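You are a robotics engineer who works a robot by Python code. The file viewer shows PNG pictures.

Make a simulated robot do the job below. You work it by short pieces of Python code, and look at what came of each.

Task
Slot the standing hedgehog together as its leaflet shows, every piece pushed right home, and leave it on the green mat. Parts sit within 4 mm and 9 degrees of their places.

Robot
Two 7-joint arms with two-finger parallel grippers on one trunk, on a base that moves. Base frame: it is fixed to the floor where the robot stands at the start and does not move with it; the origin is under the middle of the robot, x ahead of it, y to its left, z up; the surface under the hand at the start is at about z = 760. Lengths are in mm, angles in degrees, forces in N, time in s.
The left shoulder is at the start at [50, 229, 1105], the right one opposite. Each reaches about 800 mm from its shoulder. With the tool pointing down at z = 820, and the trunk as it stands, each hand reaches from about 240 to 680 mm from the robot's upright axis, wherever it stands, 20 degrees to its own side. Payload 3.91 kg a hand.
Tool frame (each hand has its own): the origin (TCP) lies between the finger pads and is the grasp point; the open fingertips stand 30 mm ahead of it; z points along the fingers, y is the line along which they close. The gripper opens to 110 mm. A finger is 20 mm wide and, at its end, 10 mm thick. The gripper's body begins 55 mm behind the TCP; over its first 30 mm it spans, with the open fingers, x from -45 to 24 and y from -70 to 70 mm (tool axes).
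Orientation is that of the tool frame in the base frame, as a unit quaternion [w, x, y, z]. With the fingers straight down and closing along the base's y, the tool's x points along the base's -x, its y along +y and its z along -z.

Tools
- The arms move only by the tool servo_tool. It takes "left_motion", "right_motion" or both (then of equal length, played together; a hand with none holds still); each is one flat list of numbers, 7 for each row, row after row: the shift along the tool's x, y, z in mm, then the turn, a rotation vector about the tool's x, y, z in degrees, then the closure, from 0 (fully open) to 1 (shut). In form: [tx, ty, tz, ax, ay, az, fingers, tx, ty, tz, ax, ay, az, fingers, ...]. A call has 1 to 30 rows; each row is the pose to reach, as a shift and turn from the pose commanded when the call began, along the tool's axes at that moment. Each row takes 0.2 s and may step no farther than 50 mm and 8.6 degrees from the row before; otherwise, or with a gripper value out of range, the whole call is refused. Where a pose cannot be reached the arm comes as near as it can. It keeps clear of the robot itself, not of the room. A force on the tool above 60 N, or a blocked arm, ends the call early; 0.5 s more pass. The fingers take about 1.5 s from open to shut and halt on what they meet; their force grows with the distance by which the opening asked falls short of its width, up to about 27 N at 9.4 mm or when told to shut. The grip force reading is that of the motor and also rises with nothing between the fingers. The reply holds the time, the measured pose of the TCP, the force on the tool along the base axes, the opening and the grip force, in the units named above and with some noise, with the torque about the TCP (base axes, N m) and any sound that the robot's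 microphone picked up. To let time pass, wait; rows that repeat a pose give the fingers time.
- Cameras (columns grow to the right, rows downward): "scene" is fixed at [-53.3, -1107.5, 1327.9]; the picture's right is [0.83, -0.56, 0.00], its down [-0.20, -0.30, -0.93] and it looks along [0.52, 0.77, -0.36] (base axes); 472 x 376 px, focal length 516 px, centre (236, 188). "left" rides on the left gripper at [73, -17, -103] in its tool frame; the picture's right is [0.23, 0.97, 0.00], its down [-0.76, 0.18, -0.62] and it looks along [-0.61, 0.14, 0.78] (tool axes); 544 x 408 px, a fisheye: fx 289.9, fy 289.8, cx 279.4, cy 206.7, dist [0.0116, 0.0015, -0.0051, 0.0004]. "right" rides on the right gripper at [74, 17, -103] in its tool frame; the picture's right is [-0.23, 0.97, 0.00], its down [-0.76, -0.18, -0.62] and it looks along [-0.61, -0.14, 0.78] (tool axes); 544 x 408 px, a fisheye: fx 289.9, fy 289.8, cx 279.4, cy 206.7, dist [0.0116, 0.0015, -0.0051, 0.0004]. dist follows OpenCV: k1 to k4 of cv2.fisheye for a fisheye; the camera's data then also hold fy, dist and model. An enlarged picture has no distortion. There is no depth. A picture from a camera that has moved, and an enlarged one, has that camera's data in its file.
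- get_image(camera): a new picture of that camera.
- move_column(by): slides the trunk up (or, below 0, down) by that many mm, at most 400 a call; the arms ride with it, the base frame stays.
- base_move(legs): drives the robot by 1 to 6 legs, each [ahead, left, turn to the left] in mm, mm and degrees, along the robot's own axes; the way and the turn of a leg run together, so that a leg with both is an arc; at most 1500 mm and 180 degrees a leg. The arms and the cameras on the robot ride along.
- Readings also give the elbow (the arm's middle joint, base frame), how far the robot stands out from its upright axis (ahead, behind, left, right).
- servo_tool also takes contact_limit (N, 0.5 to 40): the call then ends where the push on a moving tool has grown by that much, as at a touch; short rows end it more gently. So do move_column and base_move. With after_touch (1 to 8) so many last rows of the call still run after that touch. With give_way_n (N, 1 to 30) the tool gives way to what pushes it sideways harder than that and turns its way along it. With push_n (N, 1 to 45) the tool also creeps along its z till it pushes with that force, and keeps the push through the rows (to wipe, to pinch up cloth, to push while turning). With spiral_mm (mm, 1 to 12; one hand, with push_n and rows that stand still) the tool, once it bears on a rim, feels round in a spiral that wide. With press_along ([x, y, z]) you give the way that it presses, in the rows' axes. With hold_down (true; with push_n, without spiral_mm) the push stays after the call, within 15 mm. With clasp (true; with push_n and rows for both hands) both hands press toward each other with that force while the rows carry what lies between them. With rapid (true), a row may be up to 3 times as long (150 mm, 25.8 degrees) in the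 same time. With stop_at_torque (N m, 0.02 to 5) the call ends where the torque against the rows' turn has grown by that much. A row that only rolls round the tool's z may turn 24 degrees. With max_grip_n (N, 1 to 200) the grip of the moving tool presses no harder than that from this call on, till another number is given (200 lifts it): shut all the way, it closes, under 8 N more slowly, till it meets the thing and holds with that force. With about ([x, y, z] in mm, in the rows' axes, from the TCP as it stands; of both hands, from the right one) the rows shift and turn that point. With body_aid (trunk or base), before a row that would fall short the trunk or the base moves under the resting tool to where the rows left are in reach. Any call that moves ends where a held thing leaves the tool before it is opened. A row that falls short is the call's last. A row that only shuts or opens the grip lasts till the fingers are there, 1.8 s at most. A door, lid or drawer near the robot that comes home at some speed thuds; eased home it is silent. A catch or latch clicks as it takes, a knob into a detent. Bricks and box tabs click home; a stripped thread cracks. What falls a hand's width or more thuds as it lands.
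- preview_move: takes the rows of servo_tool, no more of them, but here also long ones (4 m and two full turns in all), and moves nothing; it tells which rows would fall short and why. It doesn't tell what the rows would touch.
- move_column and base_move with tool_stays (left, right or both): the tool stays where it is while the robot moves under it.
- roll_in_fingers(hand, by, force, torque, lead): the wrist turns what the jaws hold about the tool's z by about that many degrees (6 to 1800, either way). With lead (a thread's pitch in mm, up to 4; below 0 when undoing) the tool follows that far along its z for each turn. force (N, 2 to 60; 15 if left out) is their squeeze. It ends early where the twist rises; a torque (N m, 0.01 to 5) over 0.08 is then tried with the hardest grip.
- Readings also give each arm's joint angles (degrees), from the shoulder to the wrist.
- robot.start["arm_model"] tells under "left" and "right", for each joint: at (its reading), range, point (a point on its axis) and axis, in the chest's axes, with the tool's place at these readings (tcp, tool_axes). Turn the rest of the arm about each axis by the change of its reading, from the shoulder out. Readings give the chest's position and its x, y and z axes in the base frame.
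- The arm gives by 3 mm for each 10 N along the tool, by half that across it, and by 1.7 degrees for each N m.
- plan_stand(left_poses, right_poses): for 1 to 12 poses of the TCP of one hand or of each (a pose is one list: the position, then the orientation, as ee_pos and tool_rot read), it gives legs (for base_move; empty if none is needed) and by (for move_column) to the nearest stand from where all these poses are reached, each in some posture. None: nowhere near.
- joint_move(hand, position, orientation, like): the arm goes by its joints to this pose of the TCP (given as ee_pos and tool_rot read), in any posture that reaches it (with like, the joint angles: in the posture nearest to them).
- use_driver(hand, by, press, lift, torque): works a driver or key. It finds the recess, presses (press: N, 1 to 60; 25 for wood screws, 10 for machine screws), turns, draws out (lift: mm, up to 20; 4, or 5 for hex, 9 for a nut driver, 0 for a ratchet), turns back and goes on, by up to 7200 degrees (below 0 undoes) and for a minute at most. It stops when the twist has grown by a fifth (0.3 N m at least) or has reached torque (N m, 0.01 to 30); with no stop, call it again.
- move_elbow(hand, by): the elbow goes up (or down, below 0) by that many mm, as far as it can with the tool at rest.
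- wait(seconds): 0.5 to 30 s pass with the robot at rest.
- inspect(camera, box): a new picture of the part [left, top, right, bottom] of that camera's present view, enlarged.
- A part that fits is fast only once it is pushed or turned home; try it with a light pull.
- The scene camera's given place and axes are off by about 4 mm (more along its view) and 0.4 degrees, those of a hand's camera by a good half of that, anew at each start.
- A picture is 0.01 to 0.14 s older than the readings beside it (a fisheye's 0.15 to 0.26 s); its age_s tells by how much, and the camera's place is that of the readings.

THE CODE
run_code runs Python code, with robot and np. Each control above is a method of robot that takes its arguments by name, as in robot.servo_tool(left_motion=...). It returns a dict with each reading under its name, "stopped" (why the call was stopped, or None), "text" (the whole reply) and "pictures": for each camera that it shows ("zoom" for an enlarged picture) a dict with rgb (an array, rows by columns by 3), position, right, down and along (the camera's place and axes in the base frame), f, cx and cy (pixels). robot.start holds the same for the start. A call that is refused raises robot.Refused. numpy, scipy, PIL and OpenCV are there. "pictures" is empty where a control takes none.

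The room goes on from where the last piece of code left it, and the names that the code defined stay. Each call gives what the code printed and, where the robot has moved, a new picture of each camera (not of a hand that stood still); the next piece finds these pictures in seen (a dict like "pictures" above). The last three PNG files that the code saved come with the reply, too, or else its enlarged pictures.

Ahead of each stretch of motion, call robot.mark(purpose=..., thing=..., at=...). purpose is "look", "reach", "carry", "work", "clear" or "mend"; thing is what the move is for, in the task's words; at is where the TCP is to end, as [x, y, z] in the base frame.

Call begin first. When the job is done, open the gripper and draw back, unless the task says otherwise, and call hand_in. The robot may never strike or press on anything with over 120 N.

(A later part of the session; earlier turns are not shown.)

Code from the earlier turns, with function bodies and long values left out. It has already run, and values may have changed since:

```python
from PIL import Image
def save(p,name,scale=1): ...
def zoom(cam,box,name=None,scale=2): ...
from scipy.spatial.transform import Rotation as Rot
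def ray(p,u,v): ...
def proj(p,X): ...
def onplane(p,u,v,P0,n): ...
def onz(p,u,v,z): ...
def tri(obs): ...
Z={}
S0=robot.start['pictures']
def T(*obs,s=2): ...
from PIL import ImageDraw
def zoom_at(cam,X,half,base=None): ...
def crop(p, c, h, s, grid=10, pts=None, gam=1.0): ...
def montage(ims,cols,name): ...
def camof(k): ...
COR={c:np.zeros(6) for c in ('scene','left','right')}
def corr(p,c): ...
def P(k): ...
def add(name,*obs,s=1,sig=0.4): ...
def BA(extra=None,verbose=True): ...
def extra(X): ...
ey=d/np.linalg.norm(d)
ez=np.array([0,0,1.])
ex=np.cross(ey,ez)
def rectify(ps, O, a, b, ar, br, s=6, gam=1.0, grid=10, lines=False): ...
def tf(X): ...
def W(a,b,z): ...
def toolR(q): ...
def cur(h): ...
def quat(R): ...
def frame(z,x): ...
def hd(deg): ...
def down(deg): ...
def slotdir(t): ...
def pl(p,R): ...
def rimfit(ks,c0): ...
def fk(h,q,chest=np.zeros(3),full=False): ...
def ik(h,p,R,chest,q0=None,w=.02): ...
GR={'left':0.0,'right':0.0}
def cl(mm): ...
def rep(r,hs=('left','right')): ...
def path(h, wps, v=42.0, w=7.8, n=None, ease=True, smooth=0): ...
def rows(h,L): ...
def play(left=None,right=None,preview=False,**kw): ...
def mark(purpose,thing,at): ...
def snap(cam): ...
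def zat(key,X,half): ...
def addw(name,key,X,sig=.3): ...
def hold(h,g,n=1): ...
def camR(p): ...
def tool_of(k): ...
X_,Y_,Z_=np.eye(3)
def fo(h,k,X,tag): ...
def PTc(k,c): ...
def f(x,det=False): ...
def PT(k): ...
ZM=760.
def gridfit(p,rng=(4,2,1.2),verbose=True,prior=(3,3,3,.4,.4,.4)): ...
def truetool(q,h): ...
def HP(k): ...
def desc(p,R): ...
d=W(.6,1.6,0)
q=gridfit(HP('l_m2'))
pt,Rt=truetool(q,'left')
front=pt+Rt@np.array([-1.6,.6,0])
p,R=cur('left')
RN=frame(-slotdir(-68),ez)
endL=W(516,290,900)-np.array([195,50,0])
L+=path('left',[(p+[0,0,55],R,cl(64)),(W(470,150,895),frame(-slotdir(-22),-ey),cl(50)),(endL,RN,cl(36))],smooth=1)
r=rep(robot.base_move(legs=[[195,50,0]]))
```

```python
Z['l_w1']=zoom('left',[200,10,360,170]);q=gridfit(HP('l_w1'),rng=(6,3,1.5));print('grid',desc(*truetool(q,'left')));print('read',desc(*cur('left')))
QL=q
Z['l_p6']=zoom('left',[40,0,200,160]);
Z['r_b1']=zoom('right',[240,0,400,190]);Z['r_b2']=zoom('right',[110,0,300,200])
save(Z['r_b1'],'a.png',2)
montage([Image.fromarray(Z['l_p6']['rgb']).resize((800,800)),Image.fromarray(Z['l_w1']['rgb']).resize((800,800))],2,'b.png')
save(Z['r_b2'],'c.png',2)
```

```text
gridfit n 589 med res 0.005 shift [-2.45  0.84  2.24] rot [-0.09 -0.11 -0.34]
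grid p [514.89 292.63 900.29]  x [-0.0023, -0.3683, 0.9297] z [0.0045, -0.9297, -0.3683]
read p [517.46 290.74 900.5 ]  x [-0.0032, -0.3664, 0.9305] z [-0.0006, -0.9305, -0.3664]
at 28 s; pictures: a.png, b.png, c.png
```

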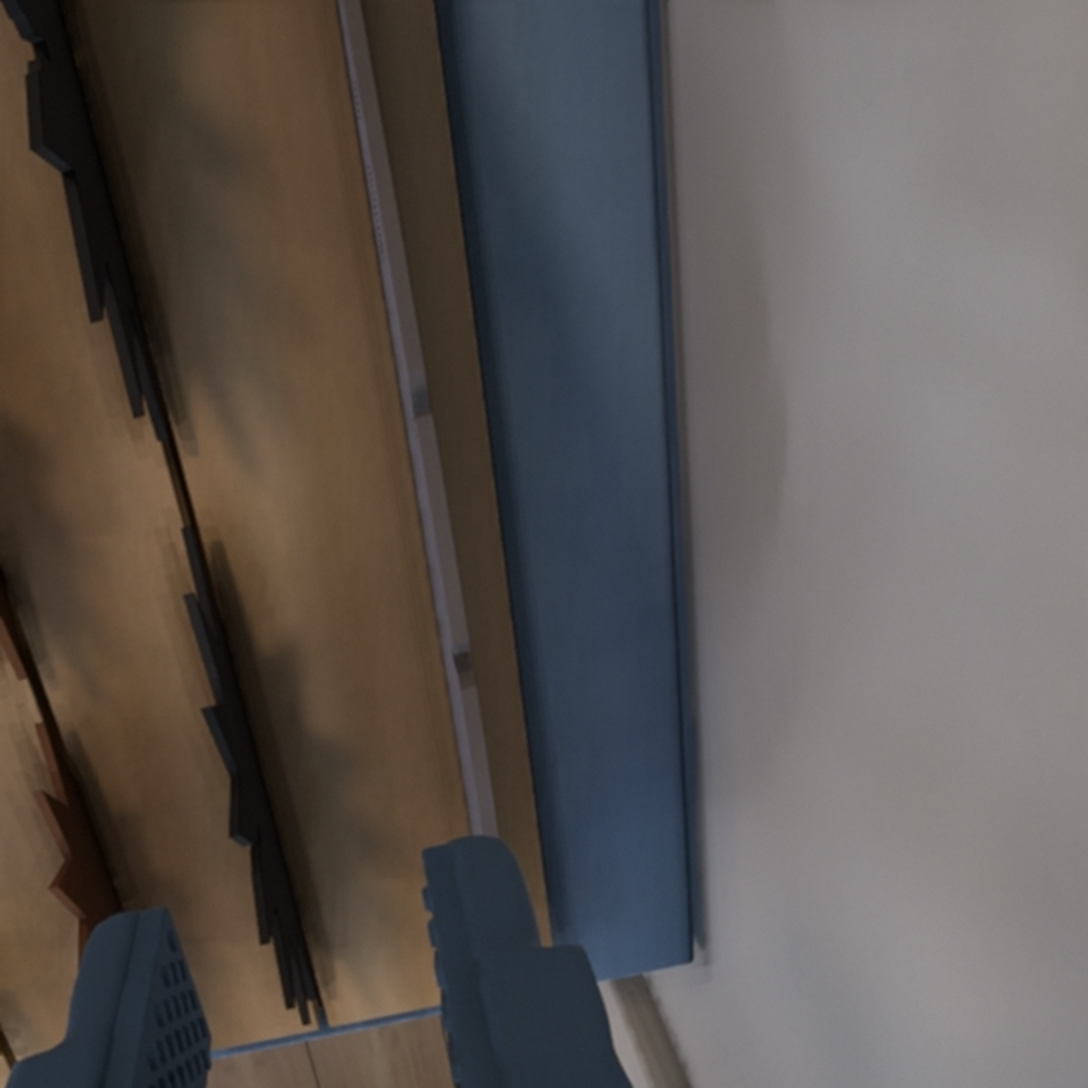

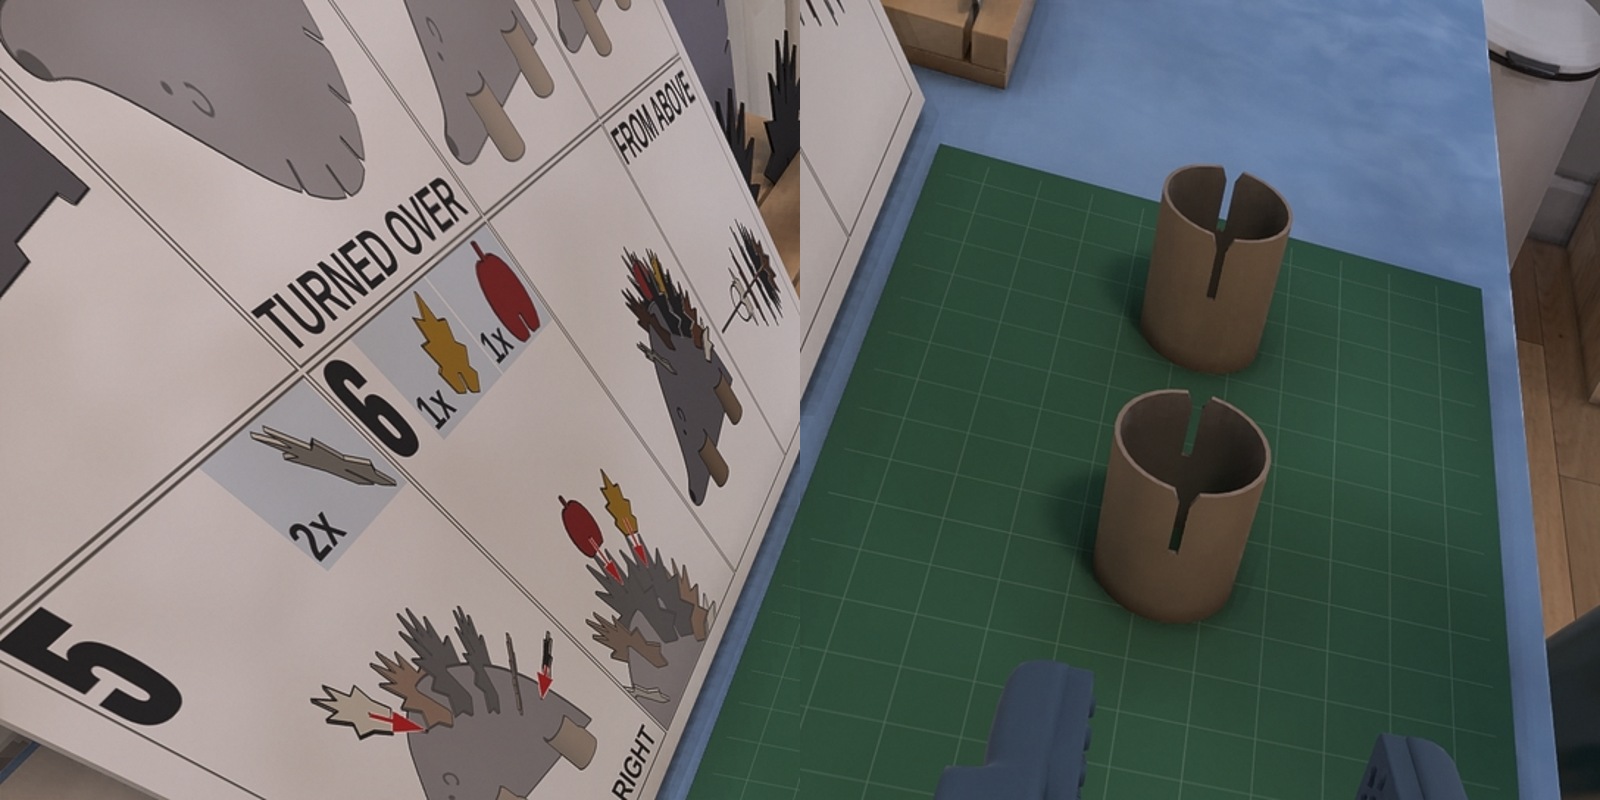

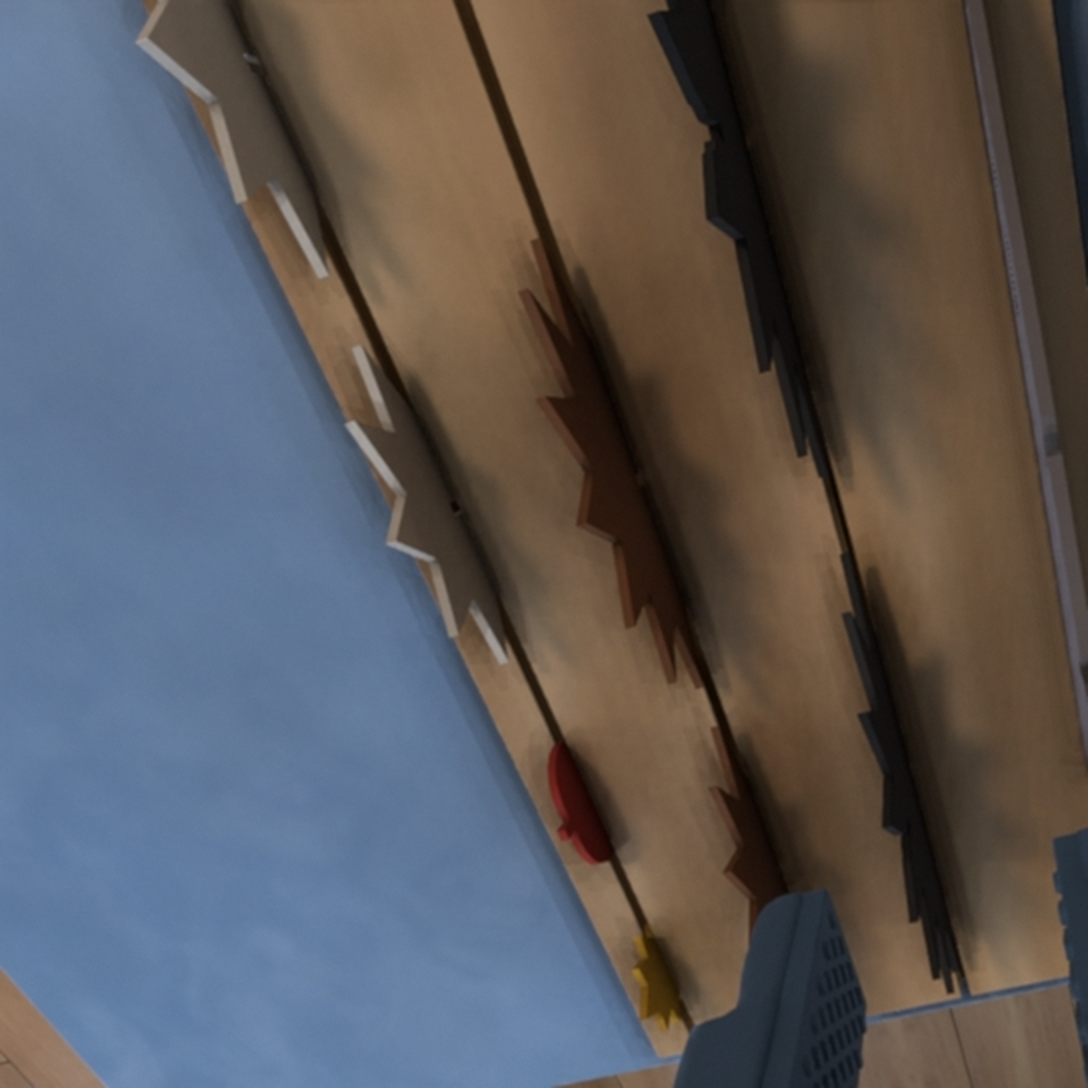

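```python
p=HP('r_b1');print(tf(p['position']),desc(*tool_of('r_b1')),desc(*cur('right')))
def h2(u): return (u+.5)/2-.5
def line2d(p,u,v):
    o,d=ray(p,h2(u),h2(v));return np.array([o@ex,o[2]]),np.array([d@ex,d[2]])
def meet(l1,l2):
    t=np.linalg.solve(np.c_[l1[1],-l2[1]],l2[0]-l1[0]);return l1[0]+t[0]*l1[1]
print('wall/skirting',meet(line2d(p,643,976),line2d(P('s_sk'),540,275)),meet(line2d(p,692,1085),line2d(P('s_sk'),845,540)))
for n,u,v,z in [('table back',692,960,758),('table back',660,10,758),('rack back',548,930,775.5),('rack back',438,5,775.5),('groove',337,5,775.5),('groove',470,830,775.5),
   ('s1 top L',413,405,878),('s1 top R',430,405,878),('s2 L',454,658,896),('s2 R',470,655,896),('top',480,830,899),('top',497,830,899),('blk groove',325,1025,775.5)]:
    print(n,tf(onz(p,h2(u),h2(v),z)))
p=HP('r_b2')
for n,u,v,z in [('w1c',141,41,816.7),('w2c',391,543,816.7),('br1c',581,524,830),('br2c',727,870,830),('apple',563,834,802.2),('leaf',644,1017,808.5),('bl1 tip',712,220,842.5),('bl1 tip',656,14,842.5),('bl2 tip',890,830,842.5),('bl2 tip',865,713,842.5)]:
    print(n,tf(onz(p,h2(u),h2(v),z)))
```

```text
[ 759.44 -270.74 1095.05] p [ 743.09 -343.58  989.07]  x [0.001, 1.0, -0.0014] z [0.0004, -0.0014, -1.0] p [ 742.16 -342.89  988.8 ]  x [0.0005, 1.0, 0.0014] z [0.0014, 0.0014, -1.0]
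wall/skirting [951.21 -50.89] [1010.81 -129.84]
table back [ 830.79 -482.8   758.  ]
table back [ 834.64 -263.73  758.  ]
rack back [ 787.69 -452.35  775.5 ]
rack back [ 790.14 -253.72  775.5 ]
groove [ 771.67 -249.33  775.5 ]
groove [ 770.75 -417.42  775.5 ]
s1 top L [ 769.17 -301.87  878.  ]
s1 top R [ 771.65 -302.46  878.  ]
s2 L [ 768.4  -333.84  896.  ]
s2 R [ 770.86 -333.98  896.  ]
top [ 767.98 -361.12  899.  ]
top [ 770.72 -361.78  899.  ]
blk groove [ 718.98 -468.38  775.5 ]
w1c [ 624.4  -210.44  816.7 ]
w2c [ 624.03 -294.95  816.7 ]
br1c [ 671.99 -299.93  830.  ]
br2c [ 673.77 -383.27  830.  ]
apple [ 624.02 -373.95  802.2 ]
leaf [ 624.52 -432.84  808.5 ]
bl1 tip [ 719.66 -259.25  842.5 ]
bl1 tip [ 720.28 -232.59  842.5 ]
bl2 tip [ 719.8  -377.27  842.5 ]
bl2 tip [ 721.77 -348.89  842.5 ]
at 28 s; pictures: none, as the robot has not moved
```

```python
Z['s_sw']=zoom('scene',[310,20,410,100],'a.png')
for u,v in [(355,32),(391,36),(386,78),(353,73)]: print(tf(onplane(corr(S0['scene'],COR['scene']),u,v,ex*833,ex)))
Z['r_b3']=zoom('right',[320,130,420,230],'b.png')
```

```text
[ 833.   -300.97 1238.2 ]
[ 833.   -399.58 1235.93]
[ 833.   -397.78 1148.15]
[ 833.   -304.57 1147.73]
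at 28 s; pictures: a.png, b.png
```

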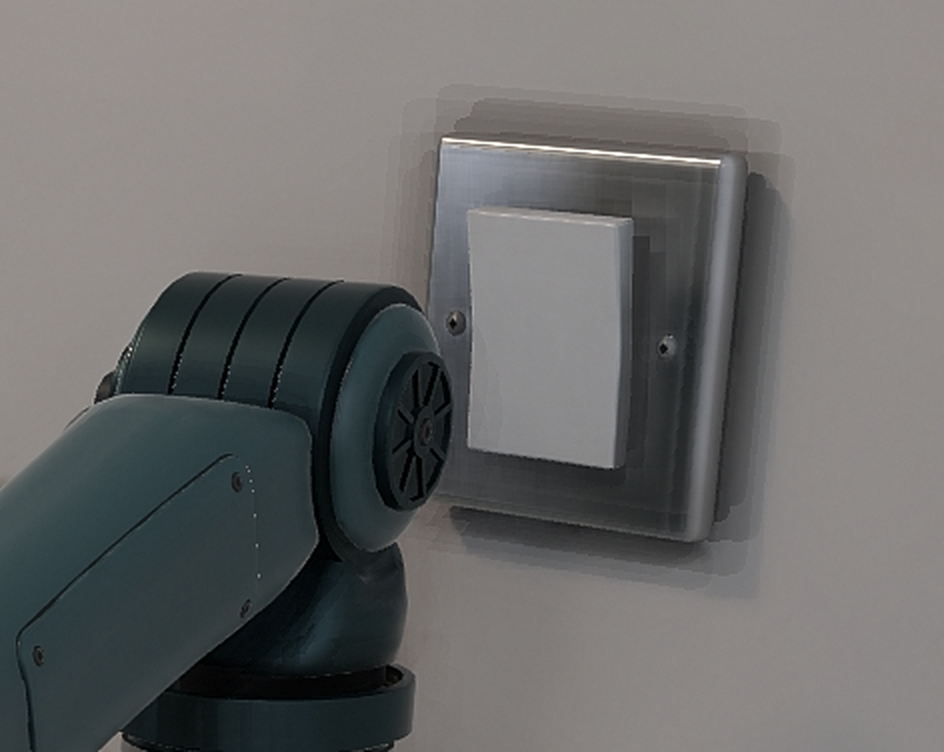

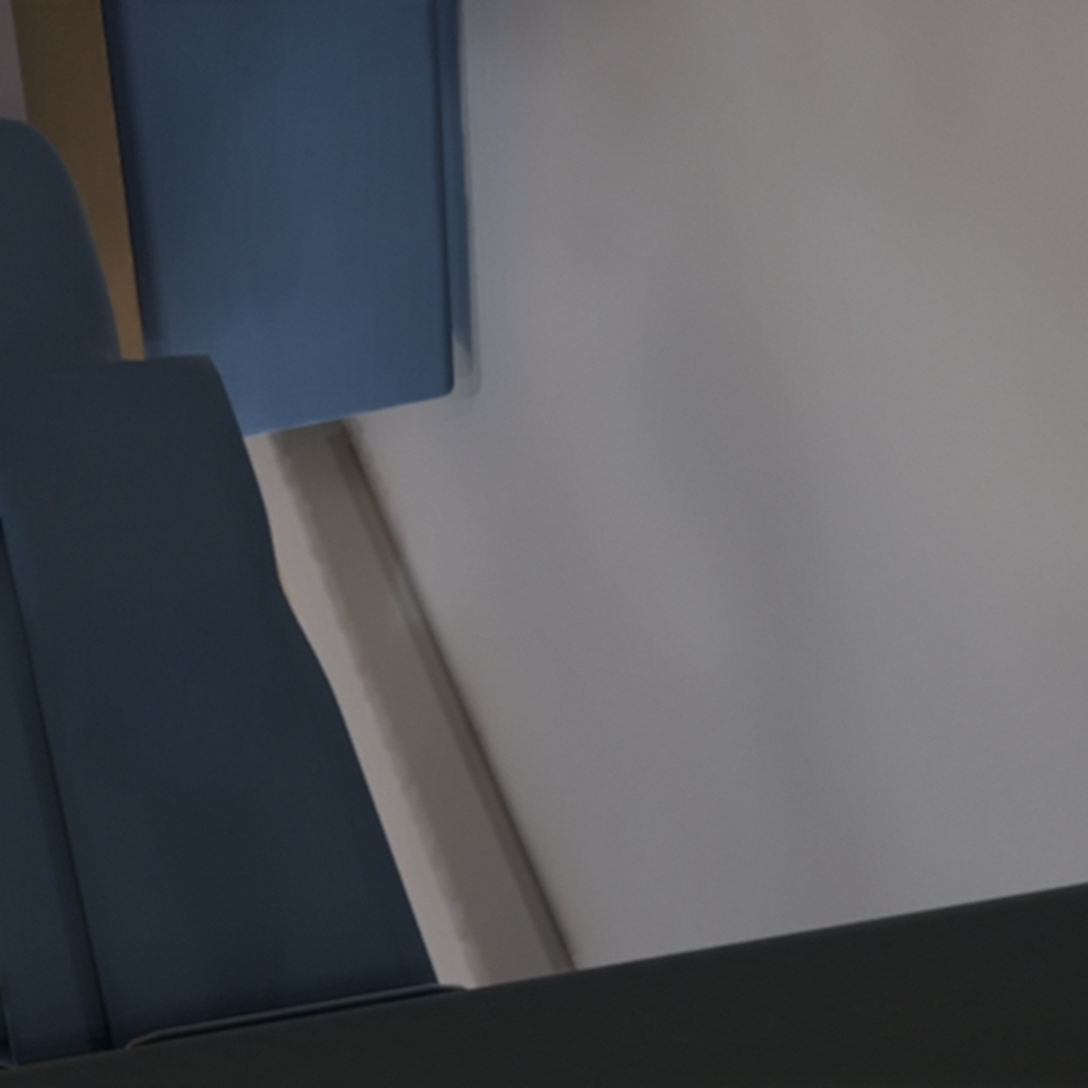

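```python
ln=np.radians(1.4);RB=frame(-(ez*np.cos(ln)-ex*np.sin(ln)),ey)
tB=W(769.5,-344,886)
mark('reach','hedgehog body',tB)
L=path('right',[(W(752,-344,950),RB,cl(30)),(W(764,-344,932),RB,cl(30)),(W(768.5,-344,912),RB,cl(26)),(tB,RB,cl(18))],v=24)
play(right=L,preview=True)
play(right=L)
Z['r_b4']=zoom('right',[200,20,380,260],'a.png')
```

```text
every row is in reach
t 30.1 stopped: None
  right tf [ 771.78 -345.47  884.5 ] z [0.025, -0.006, -1.0] F [-0.  -0.1  0.2] Tq [0.01, -0.01, 0.0] open 19.5 gf 0.1 q [  77.   41.  -71.   58. -104.   92.  -78.]
at 30 s; pictures: scene, right, a.png
```

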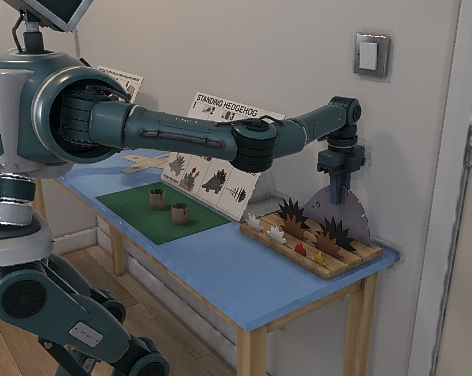

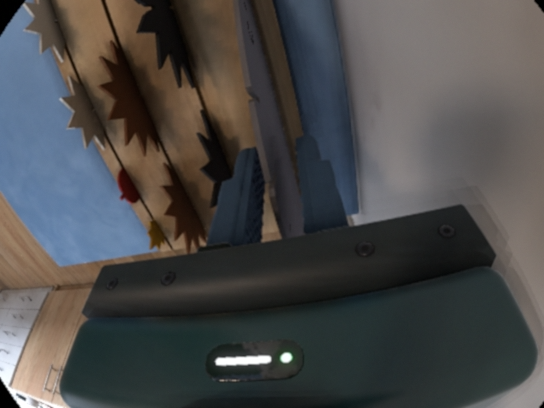

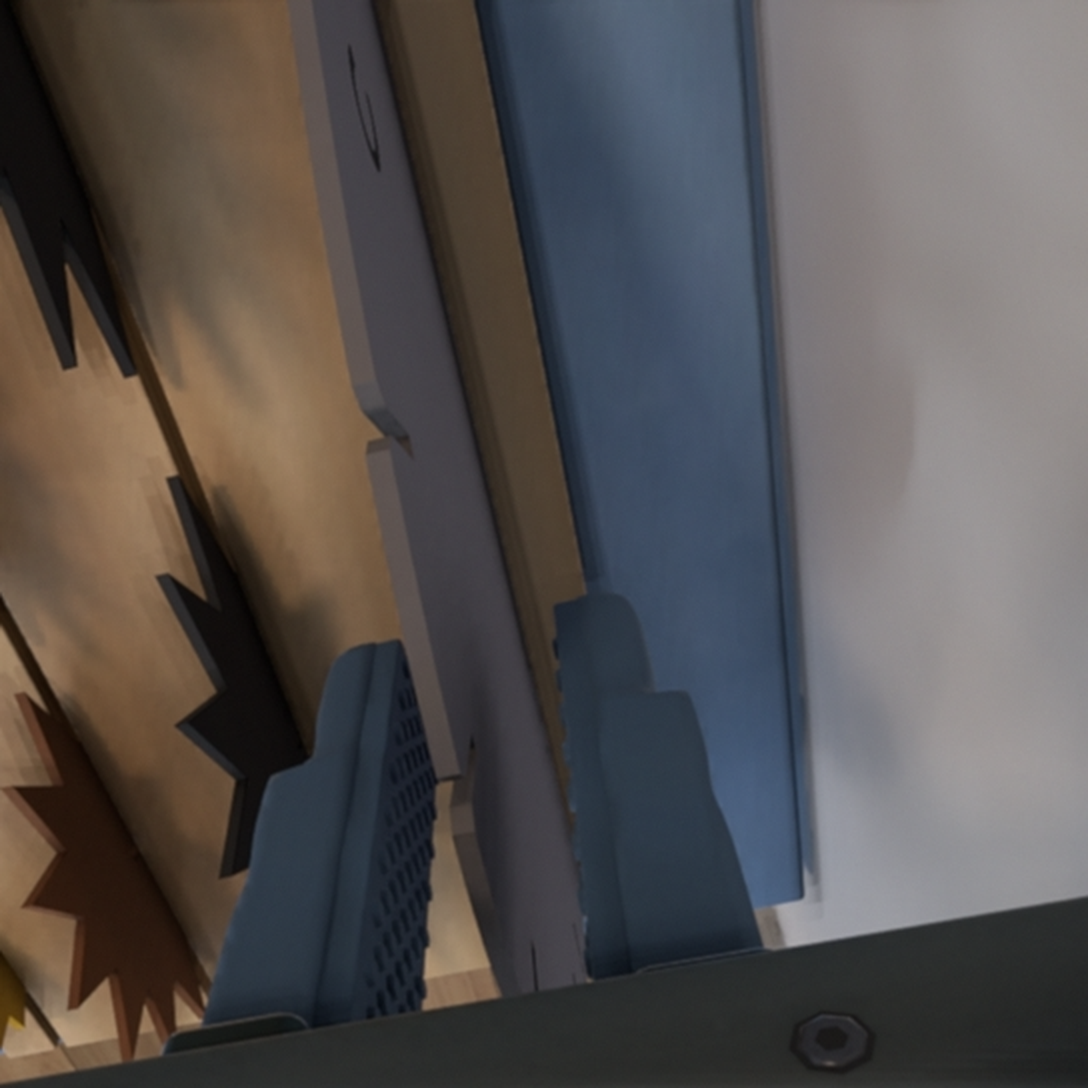

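```python
p=PT('r_b4')
for n,u,v,z in [('s2 L',437,781,-11),('s2 R',460,775,-11),('s1 L',368,453,4.5),('s1 R',390,447,4.5),('groove back',547,690,109),('groove back',375,5,109)]: print(n,onz(p,h2(u),h2(v),z))
print(desc(*tool_of('r_b4')))
```

```text
s2 L [ 12.31  -3.25 -11.  ]
s2 R [ 12.47  -0.78 -11.  ]
s1 L [41.02 -3.01  4.5 ]
s1 R [41.07 -0.77  4.5 ]
groove back [-46.57   1.56 109.  ]
groove back [ 74.97  -0.3  109.  ]
p [ 771.51 -343.56  885.46]  x [-0.0008, 1.0, -0.0096] z [0.0258, -0.0096, -0.9996]
at 30 s; pictures: none, as the robot has not moved
```

```python
p,R=cur('right');p1=p+R[:,1]*-1.7
play(right=[(p1,R,cl(12)),(p1,R,1.),(p1,R,1.),(p1,R,1.),(p1,R,1.)],max_grip_n=200)
Z['r_b5']=zoom('right',[200,20,380,260])
p,R=cur('right')
mark('carry','hedgehog body',W(516.2,27.5,899))
play(right=[(p-R[:,2]*d,R,1.) for d in (4,11,20)])
Z['s_b5']=zoom('scene',[300,170,390,260],'a.png')
```

```text
t 32.1 stopped: None
  right tf [ 769.14 -346.36  885.6 ] z [0.025, -0.003, -1.0] F [ 2.1  -0.09  0.6 ] Tq [-0.05, -0.16, -0.11] open 2.4 gf 27.2 q [  77.   42.  -71.   59. -104.   93.  -77.]
t 33.2 stopped: None
  right tf [ 767.04 -346.27  904.8 ] z [0.018, -0.002, -1.0] F [-0.59  0.33 -0.3 ] Tq [-0.01, -0.02, 0.01] open 2.4 gf 27.3 q [  79.   42.  -70.   60. -104.   95.  -77.]
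at 33 s; pictures: scene, right, a.png
```

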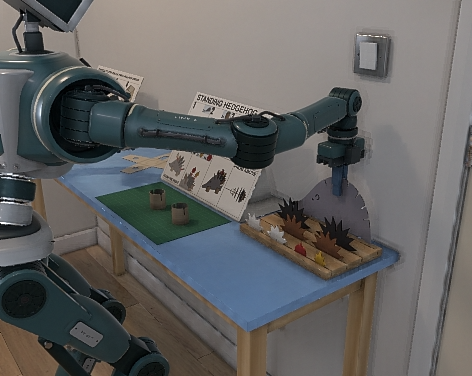

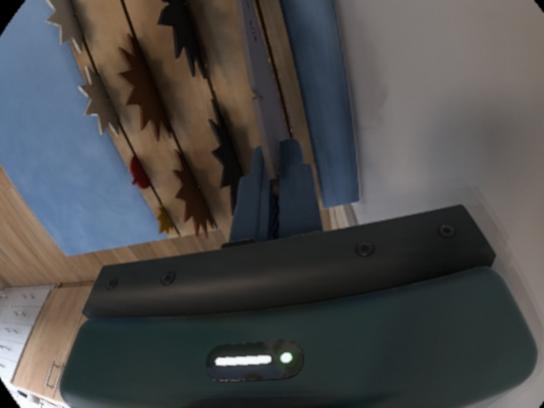

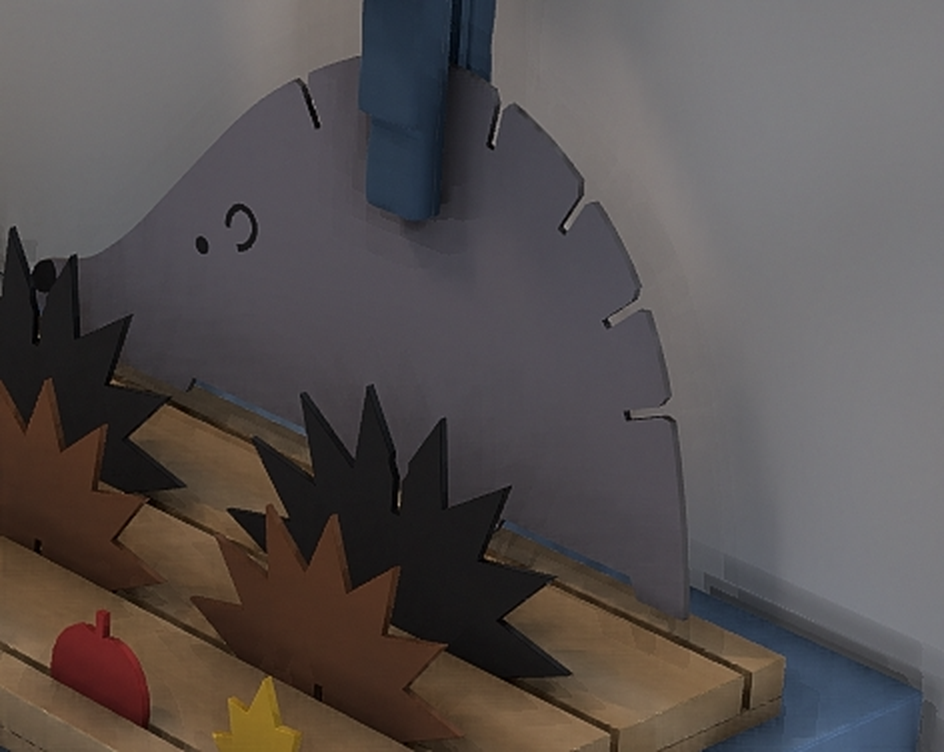

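```python
p,R=cur('right')
L=path('right',[(W(748,-346,935),down(90),1.),(W(742,-346,985),down(90),1.),(W(600,-325,990),down(90),1.),(W(525,-130,975),down(90),1.),(W(516.2,10,958),down(90),1.),(W(516.2,27.5,940),down(90),1.)],smooth=1,v=40)
print(len(L),[tf(l[0]).round().tolist() for l in L[:9]])
play(right=L,preview=True)
play(right=L)
Z['r_c1']=zoom('right',[170,0,370,200]);q=gridfit(HP('r_c1'),rng=(6,3,1.5));print('grid',desc(*truetool(q,'right')));print('read',desc(*cur('right')))
Z['l_w2']=zoom('left',[220,0,350,130],'a.png');Z['s_c1']=zoom('scene',[125,135,225,235],'b.png');save(Z['r_c1'],'c.png',2)
```

```text
17 [[756.0, -346.0, 926.0], [744.0, -346.0, 956.0], [725.0, -343.0, 979.0], [692.0, -339.0, 987.0], [653.0, -333.0, 988.0], [618.0, -322.0, 989.0], [594.0, -300.0, 988.0], [577.0, -266.0, 985.0], [563.0, -230.0, 983.0]]
every row is in reach
t 36.9 stopped: None
  right tf [516.21  28.75 940.6 ] z [0.01, 0.001, -1.0] F [ 0.09 -0.2  -0.4 ] Tq [0.02, 0.01, -0.02] open 2.4 gf 27.6 q [ 86.  16. -82. 117. -90.  98.   8.]
gridfit n 460 med res 0.004 shift [-1.79 -4.24  4.37] rot [-0.1   0.26 -0.2 ]
grid p [515.19  27.75 944.15]  x [-0.0056, 1.0, -0.0009] z [0.0099, -0.0009, -1.0]
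read p [516.21  28.75 940.6 ]  x [-0.0009, 1.0, 0.0012] z [0.0099, 0.0012, -0.9999]
at 37 s; pictures: scene, right, a.png, b.png, c.png
```

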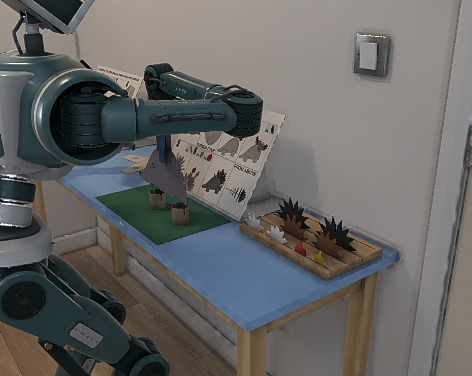

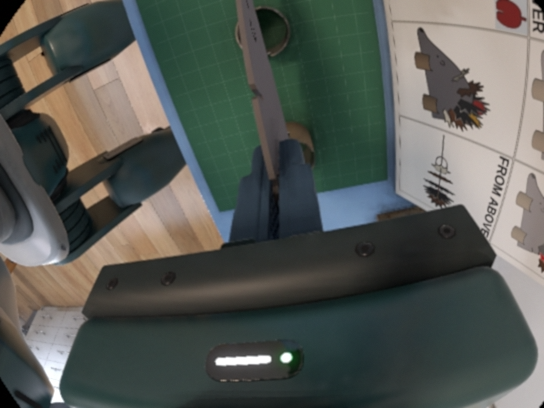

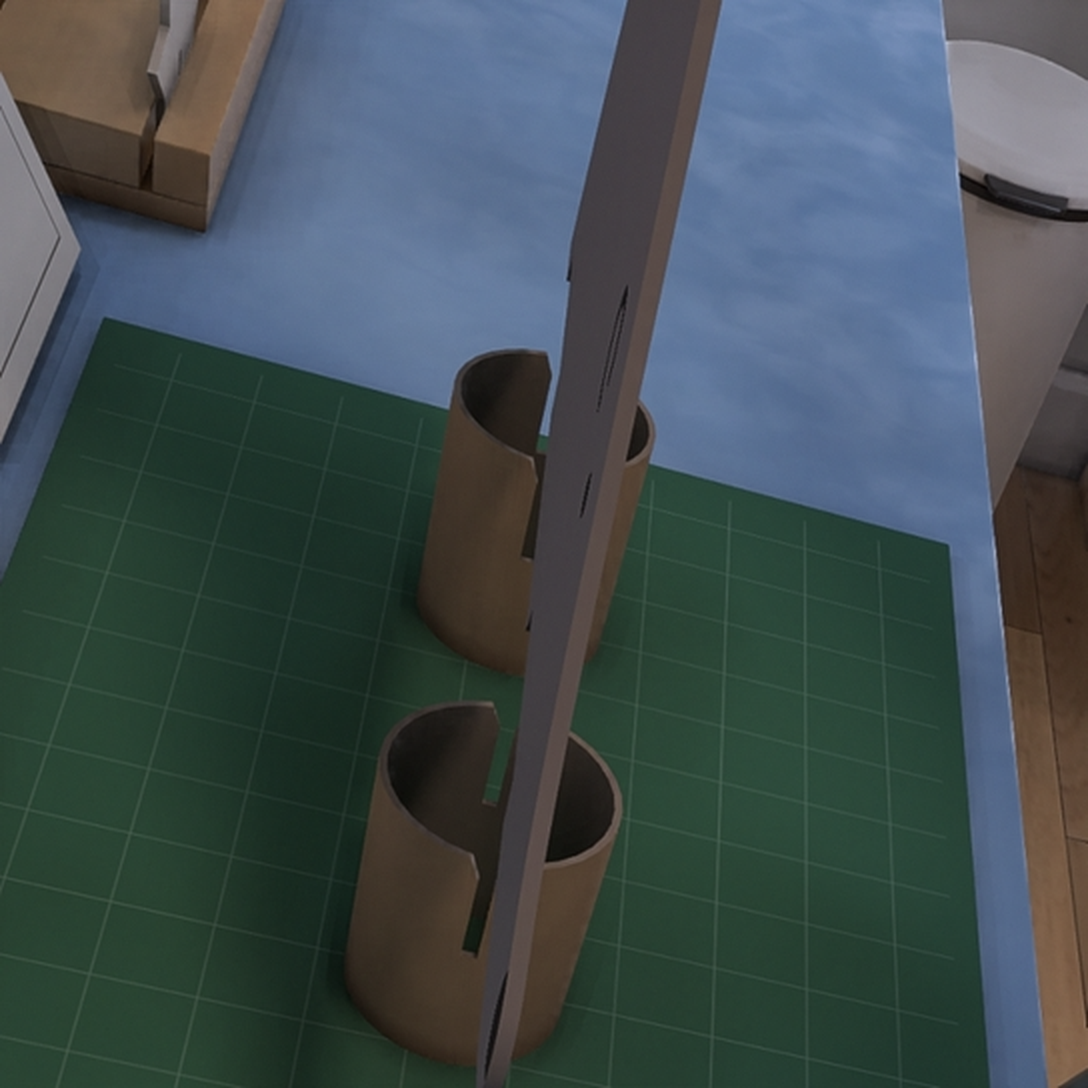

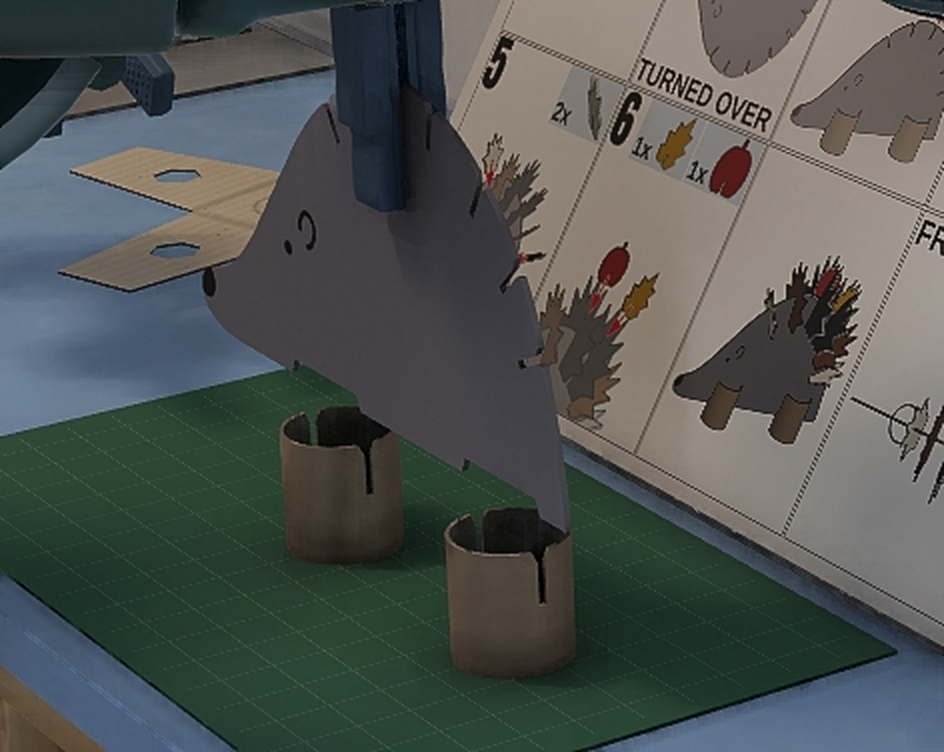

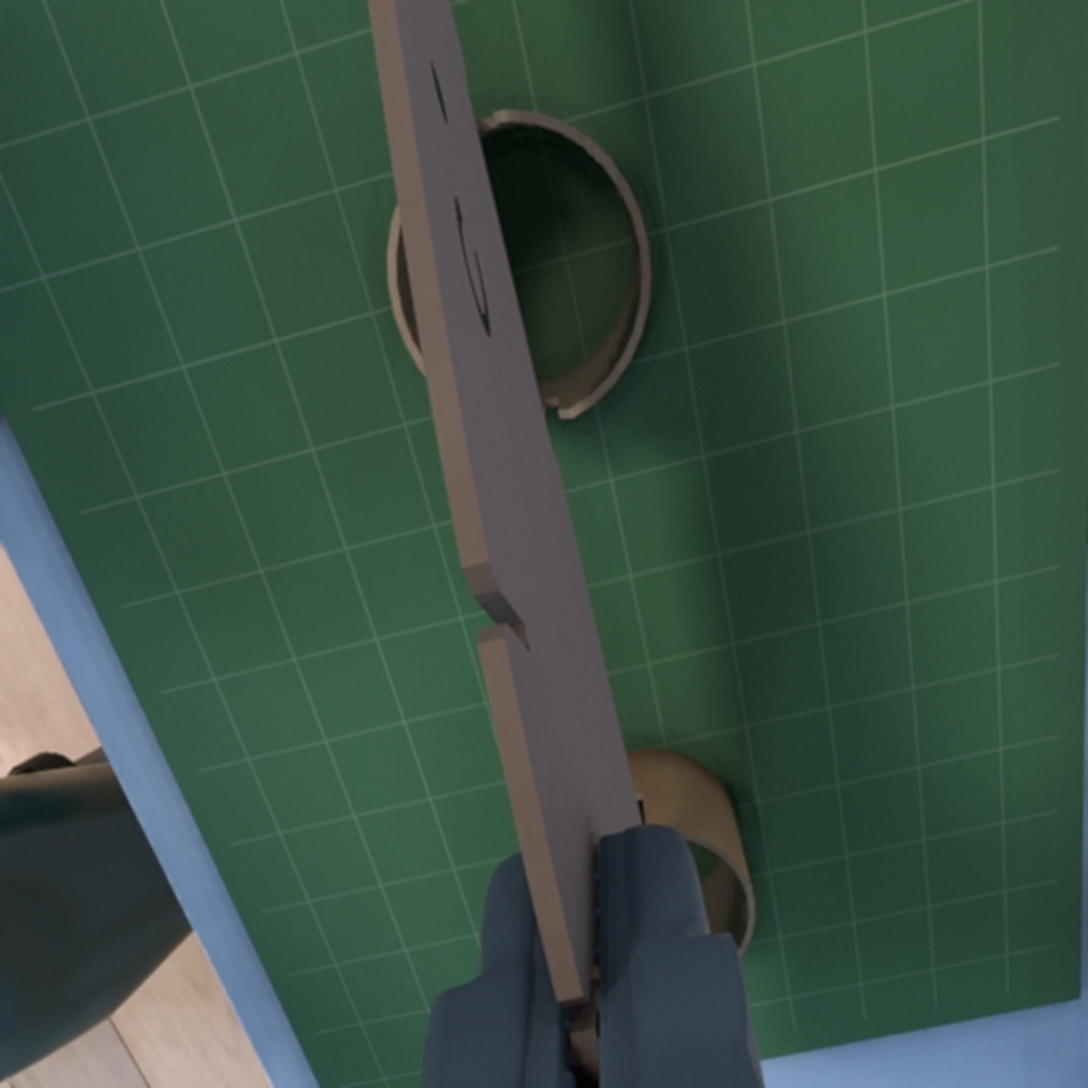

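```python
QR=q;pt,Rt=truetool(QR,'right')
Z['s_c2']=zoom('scene',[130,165,210,229])
Z['s_mat']=zoom('scene',[120,178,230,250])
qs=gridfit(P('s_mat'),rng=(4,2,1.5),prior=(2,2,3,.1,.1,.1))
# keep the scene camera's correction
Rn=camR(Z['s_mat']);SC=np.r_[Rn.T@(qs['position']-Z['s_mat']['position']),np.degrees(Rot.from_matrix(Rn.T@camR(qs)).as_rotvec())];print(SC,COR['scene'])
def SP(k): return corr(Z[k],SC)
n=Rt[:,1];bup=-Rt[:,2];bal=-Rt[:,0]
O_=pt-n*1.2
im=rectify([SP('s_c2'),SP('s_c1')],O_,bal,bup,(-170,115),(-190,30),s=5,gam=.7,grid=10)
im.save('a.png')
QL2=gridfit(HP('l_w2'),rng=(6,3,1.5))
def overlay(p,polys,name=None,s=2,gam=.8):
    im=Image.fromarray((255*(p['rgb']/255.)**gam).astype(np.uint8));im=im.resize((im.width*s,im.height*s),Image.BICUBIC);d=ImageDraw.Draw(im)
    for X,c in polys:
        uv=(proj(p,np.array(X))+.5)*s-.5
        if len(uv)==1: d.ellipse([uv[0,0]-2,uv[0,1]-2,uv[0,0]+2,uv[0,1]+2],outline=c)
        else: d.line([tuple(x) for x in uv],fill=c)
    if name: im.save(name)
    return im
def circ(a,b,z,r=21.3): return [W(a+r*np.cos(t),b+r*np.sin(t),z) for t in np.linspace(0,2*np.pi,49)]
po=[(circ(516.0,-35.4,806.5),'red'),(circ(516.5,87.2,806.5),'red'),([pt+n*1.2-bup*120-bal*x for x in (-105,150)],'yellow')]
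overlay(QL2,po,'b.png');overlay(QR,po,'c.png')
```

```text
gridfit n 564 med res 0.005 shift [ 1.35 -0.69 -1.53] rot [ 0.06 -0.04  0.09]
[ 2.56  3.11 -5.36  0.33 -0.07  0.15] [ 1.06  1.78 -6.16  0.27 -0.03  0.06]
gridfit n 440 med res 0.006 shift [-1.8   1.33  1.74] rot [-0.07 -0.06 -0.39]
at 37 s; pictures: a.png, b.png, c.png
```

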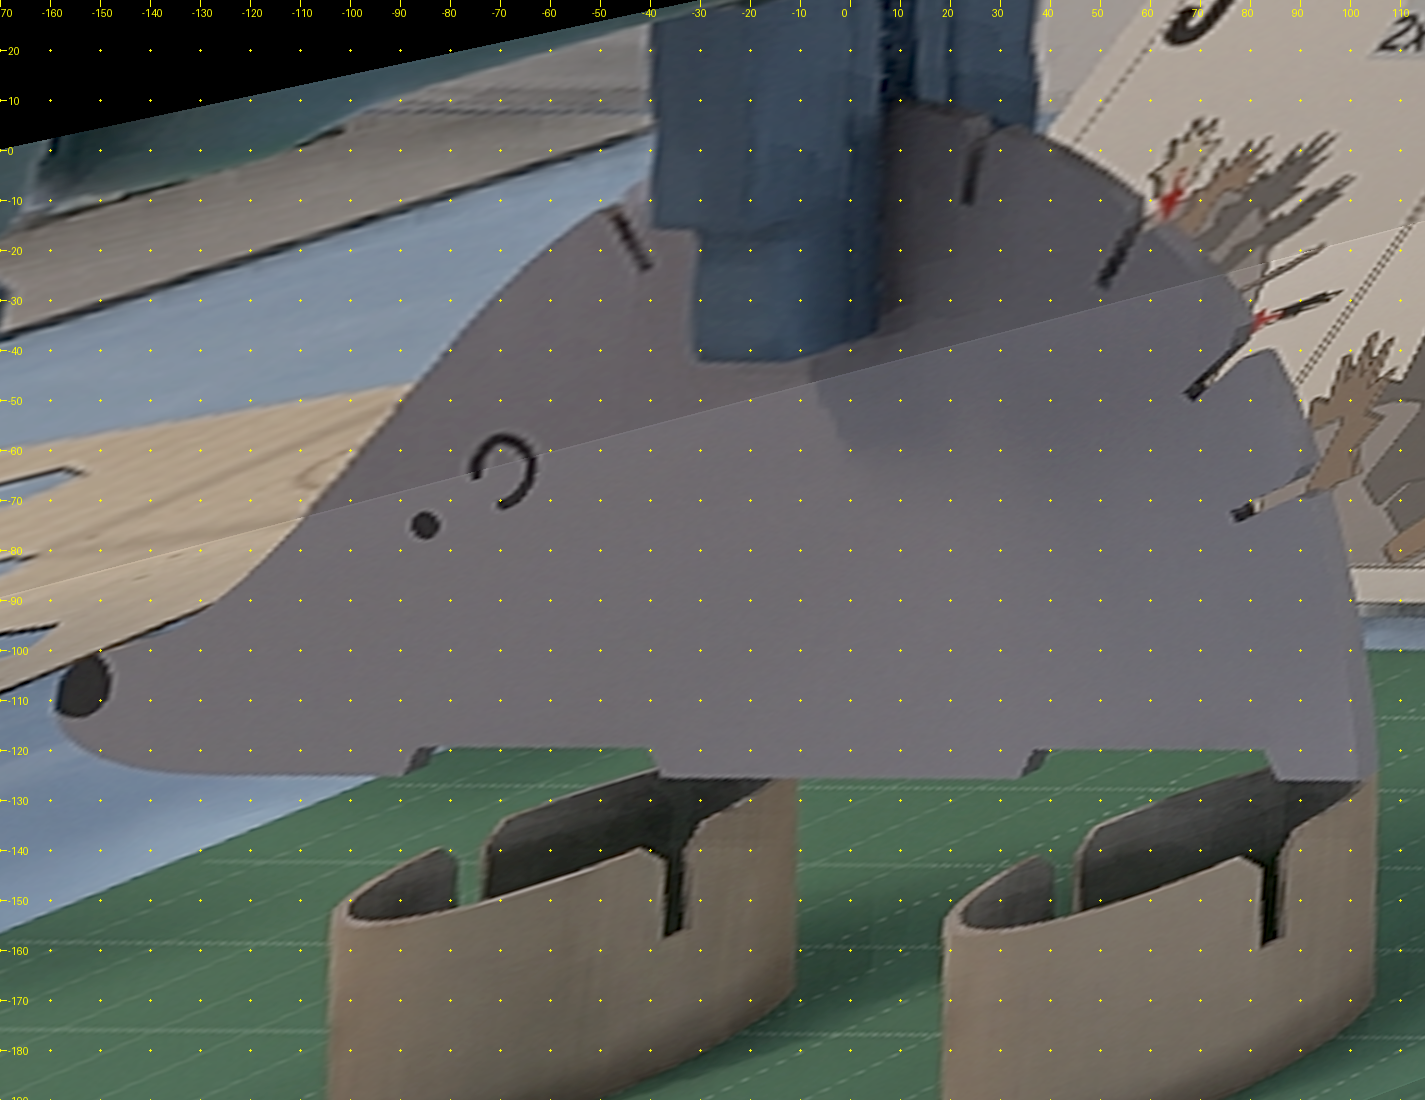

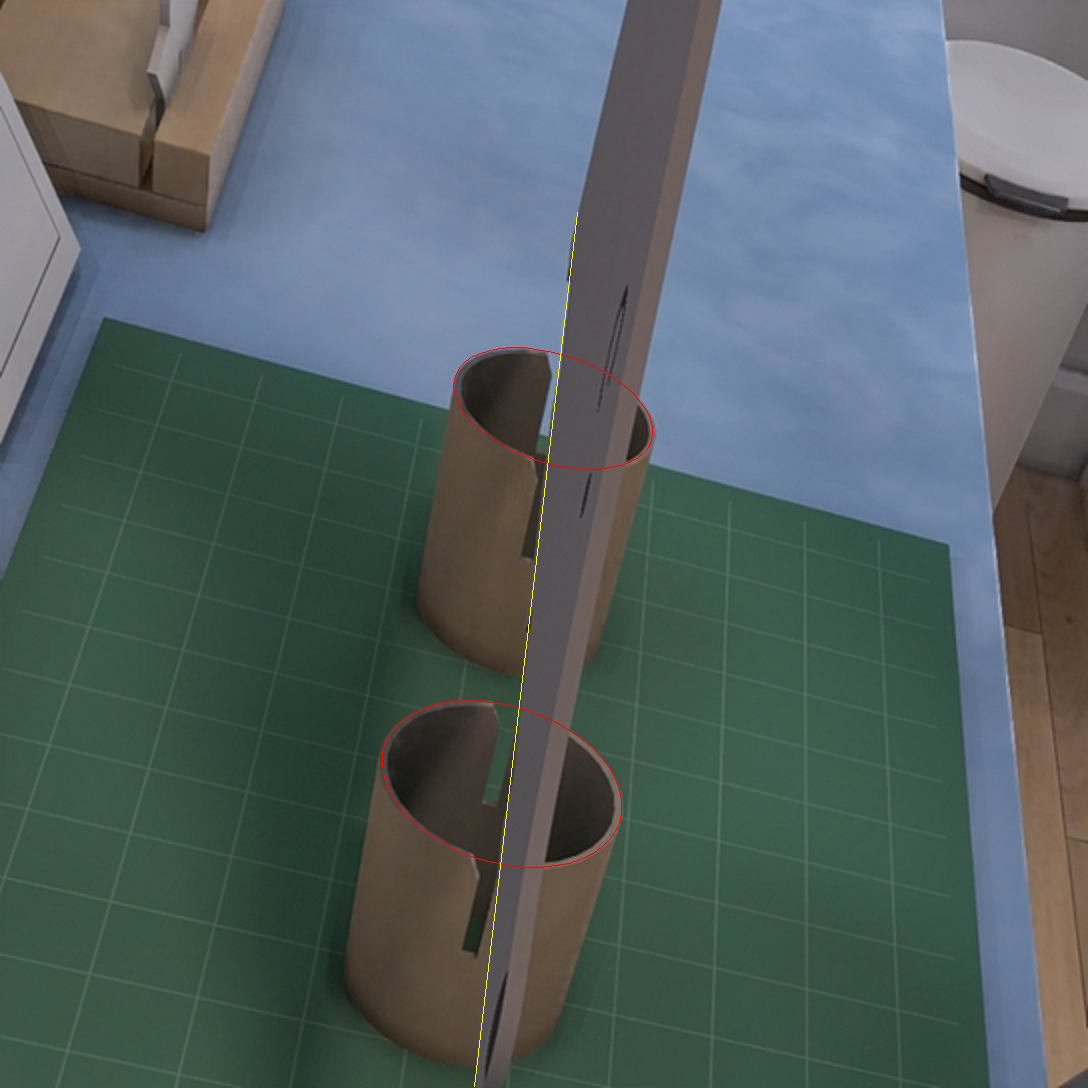

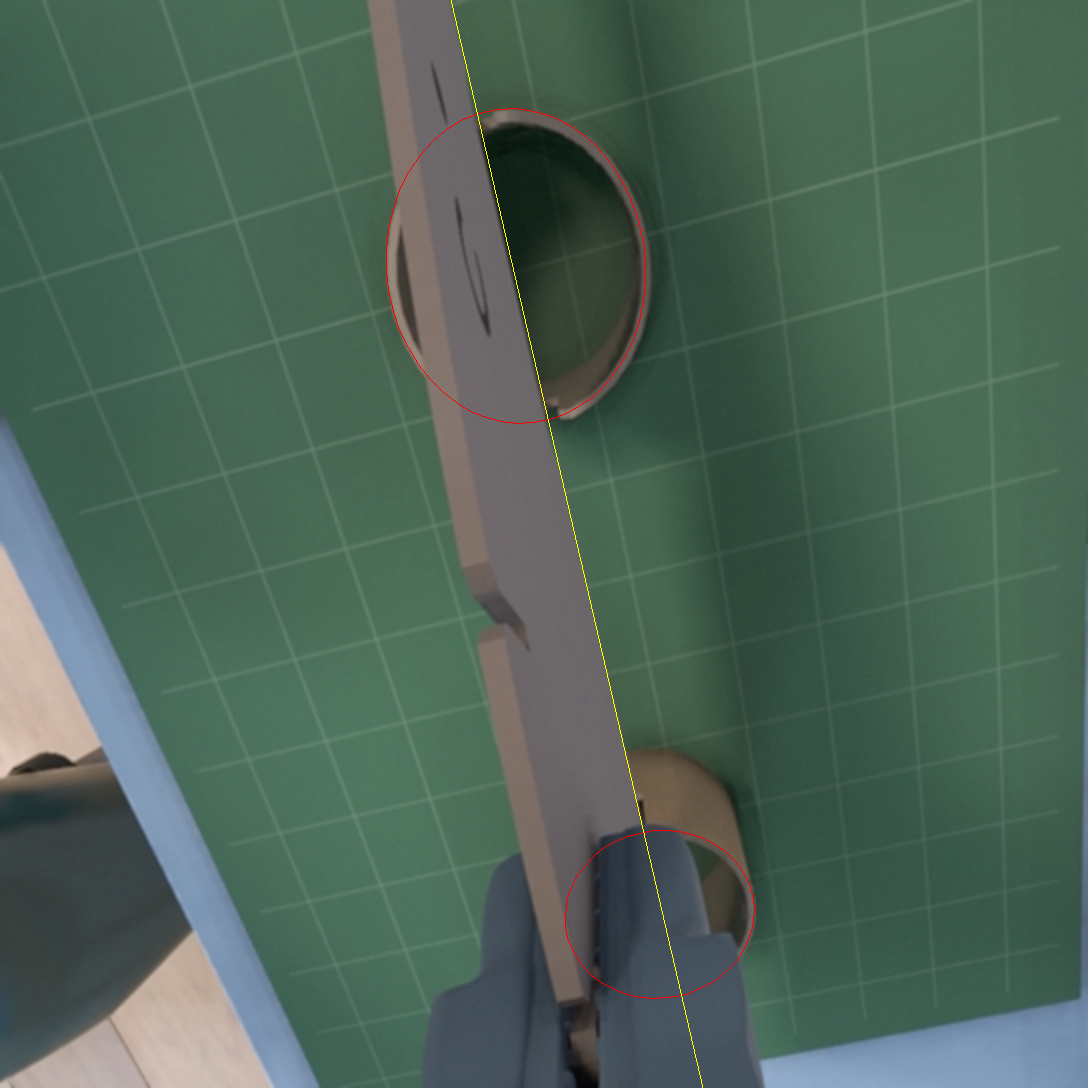

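```python
X,e=tri([(QR,h2(439),h2(93)),(QL2,h2(586),h2(495))]);print('eye',tf(X),e,'tool',Rt.T@(X-pt))
for nm,u,v,z in [('s2 front corner',583,999,-10.5),('s1 rear corner',503,639,4.5),('s1 front corner',488,561,8)]: print(nm,onz(PT('r_c1'),h2(u),h2(v),z),onplane(PT('r_c1'),h2(u),h2(v),Y_*1.2,Y_))
rectify(PT('r_c1'),Y_*1.2,-X_,-Z_,(-110,10),(-130,30),s=5,gam=.7,grid=10).save('a.png')
rectify(QL2,pt+n*1.2,bal,bup,(-170,110),(-130,0),s=4,gam=.7,grid=10).save('b.png')
```

```text
eye [516.13 109.22 869.06] [0.16, 0.16] tool [81.54  0.65 75.02]
s2 front corner [ 12.87   0.96 -10.5 ] [ 13.8    1.2  -11.98]
s1 rear corner [41.61  0.69  4.5 ] [42.62  1.2   0.89]
s1 front corner [47.32  0.77  8.  ] [48.02  1.2   4.86]
at 37 s; pictures: a.png, b.png
```

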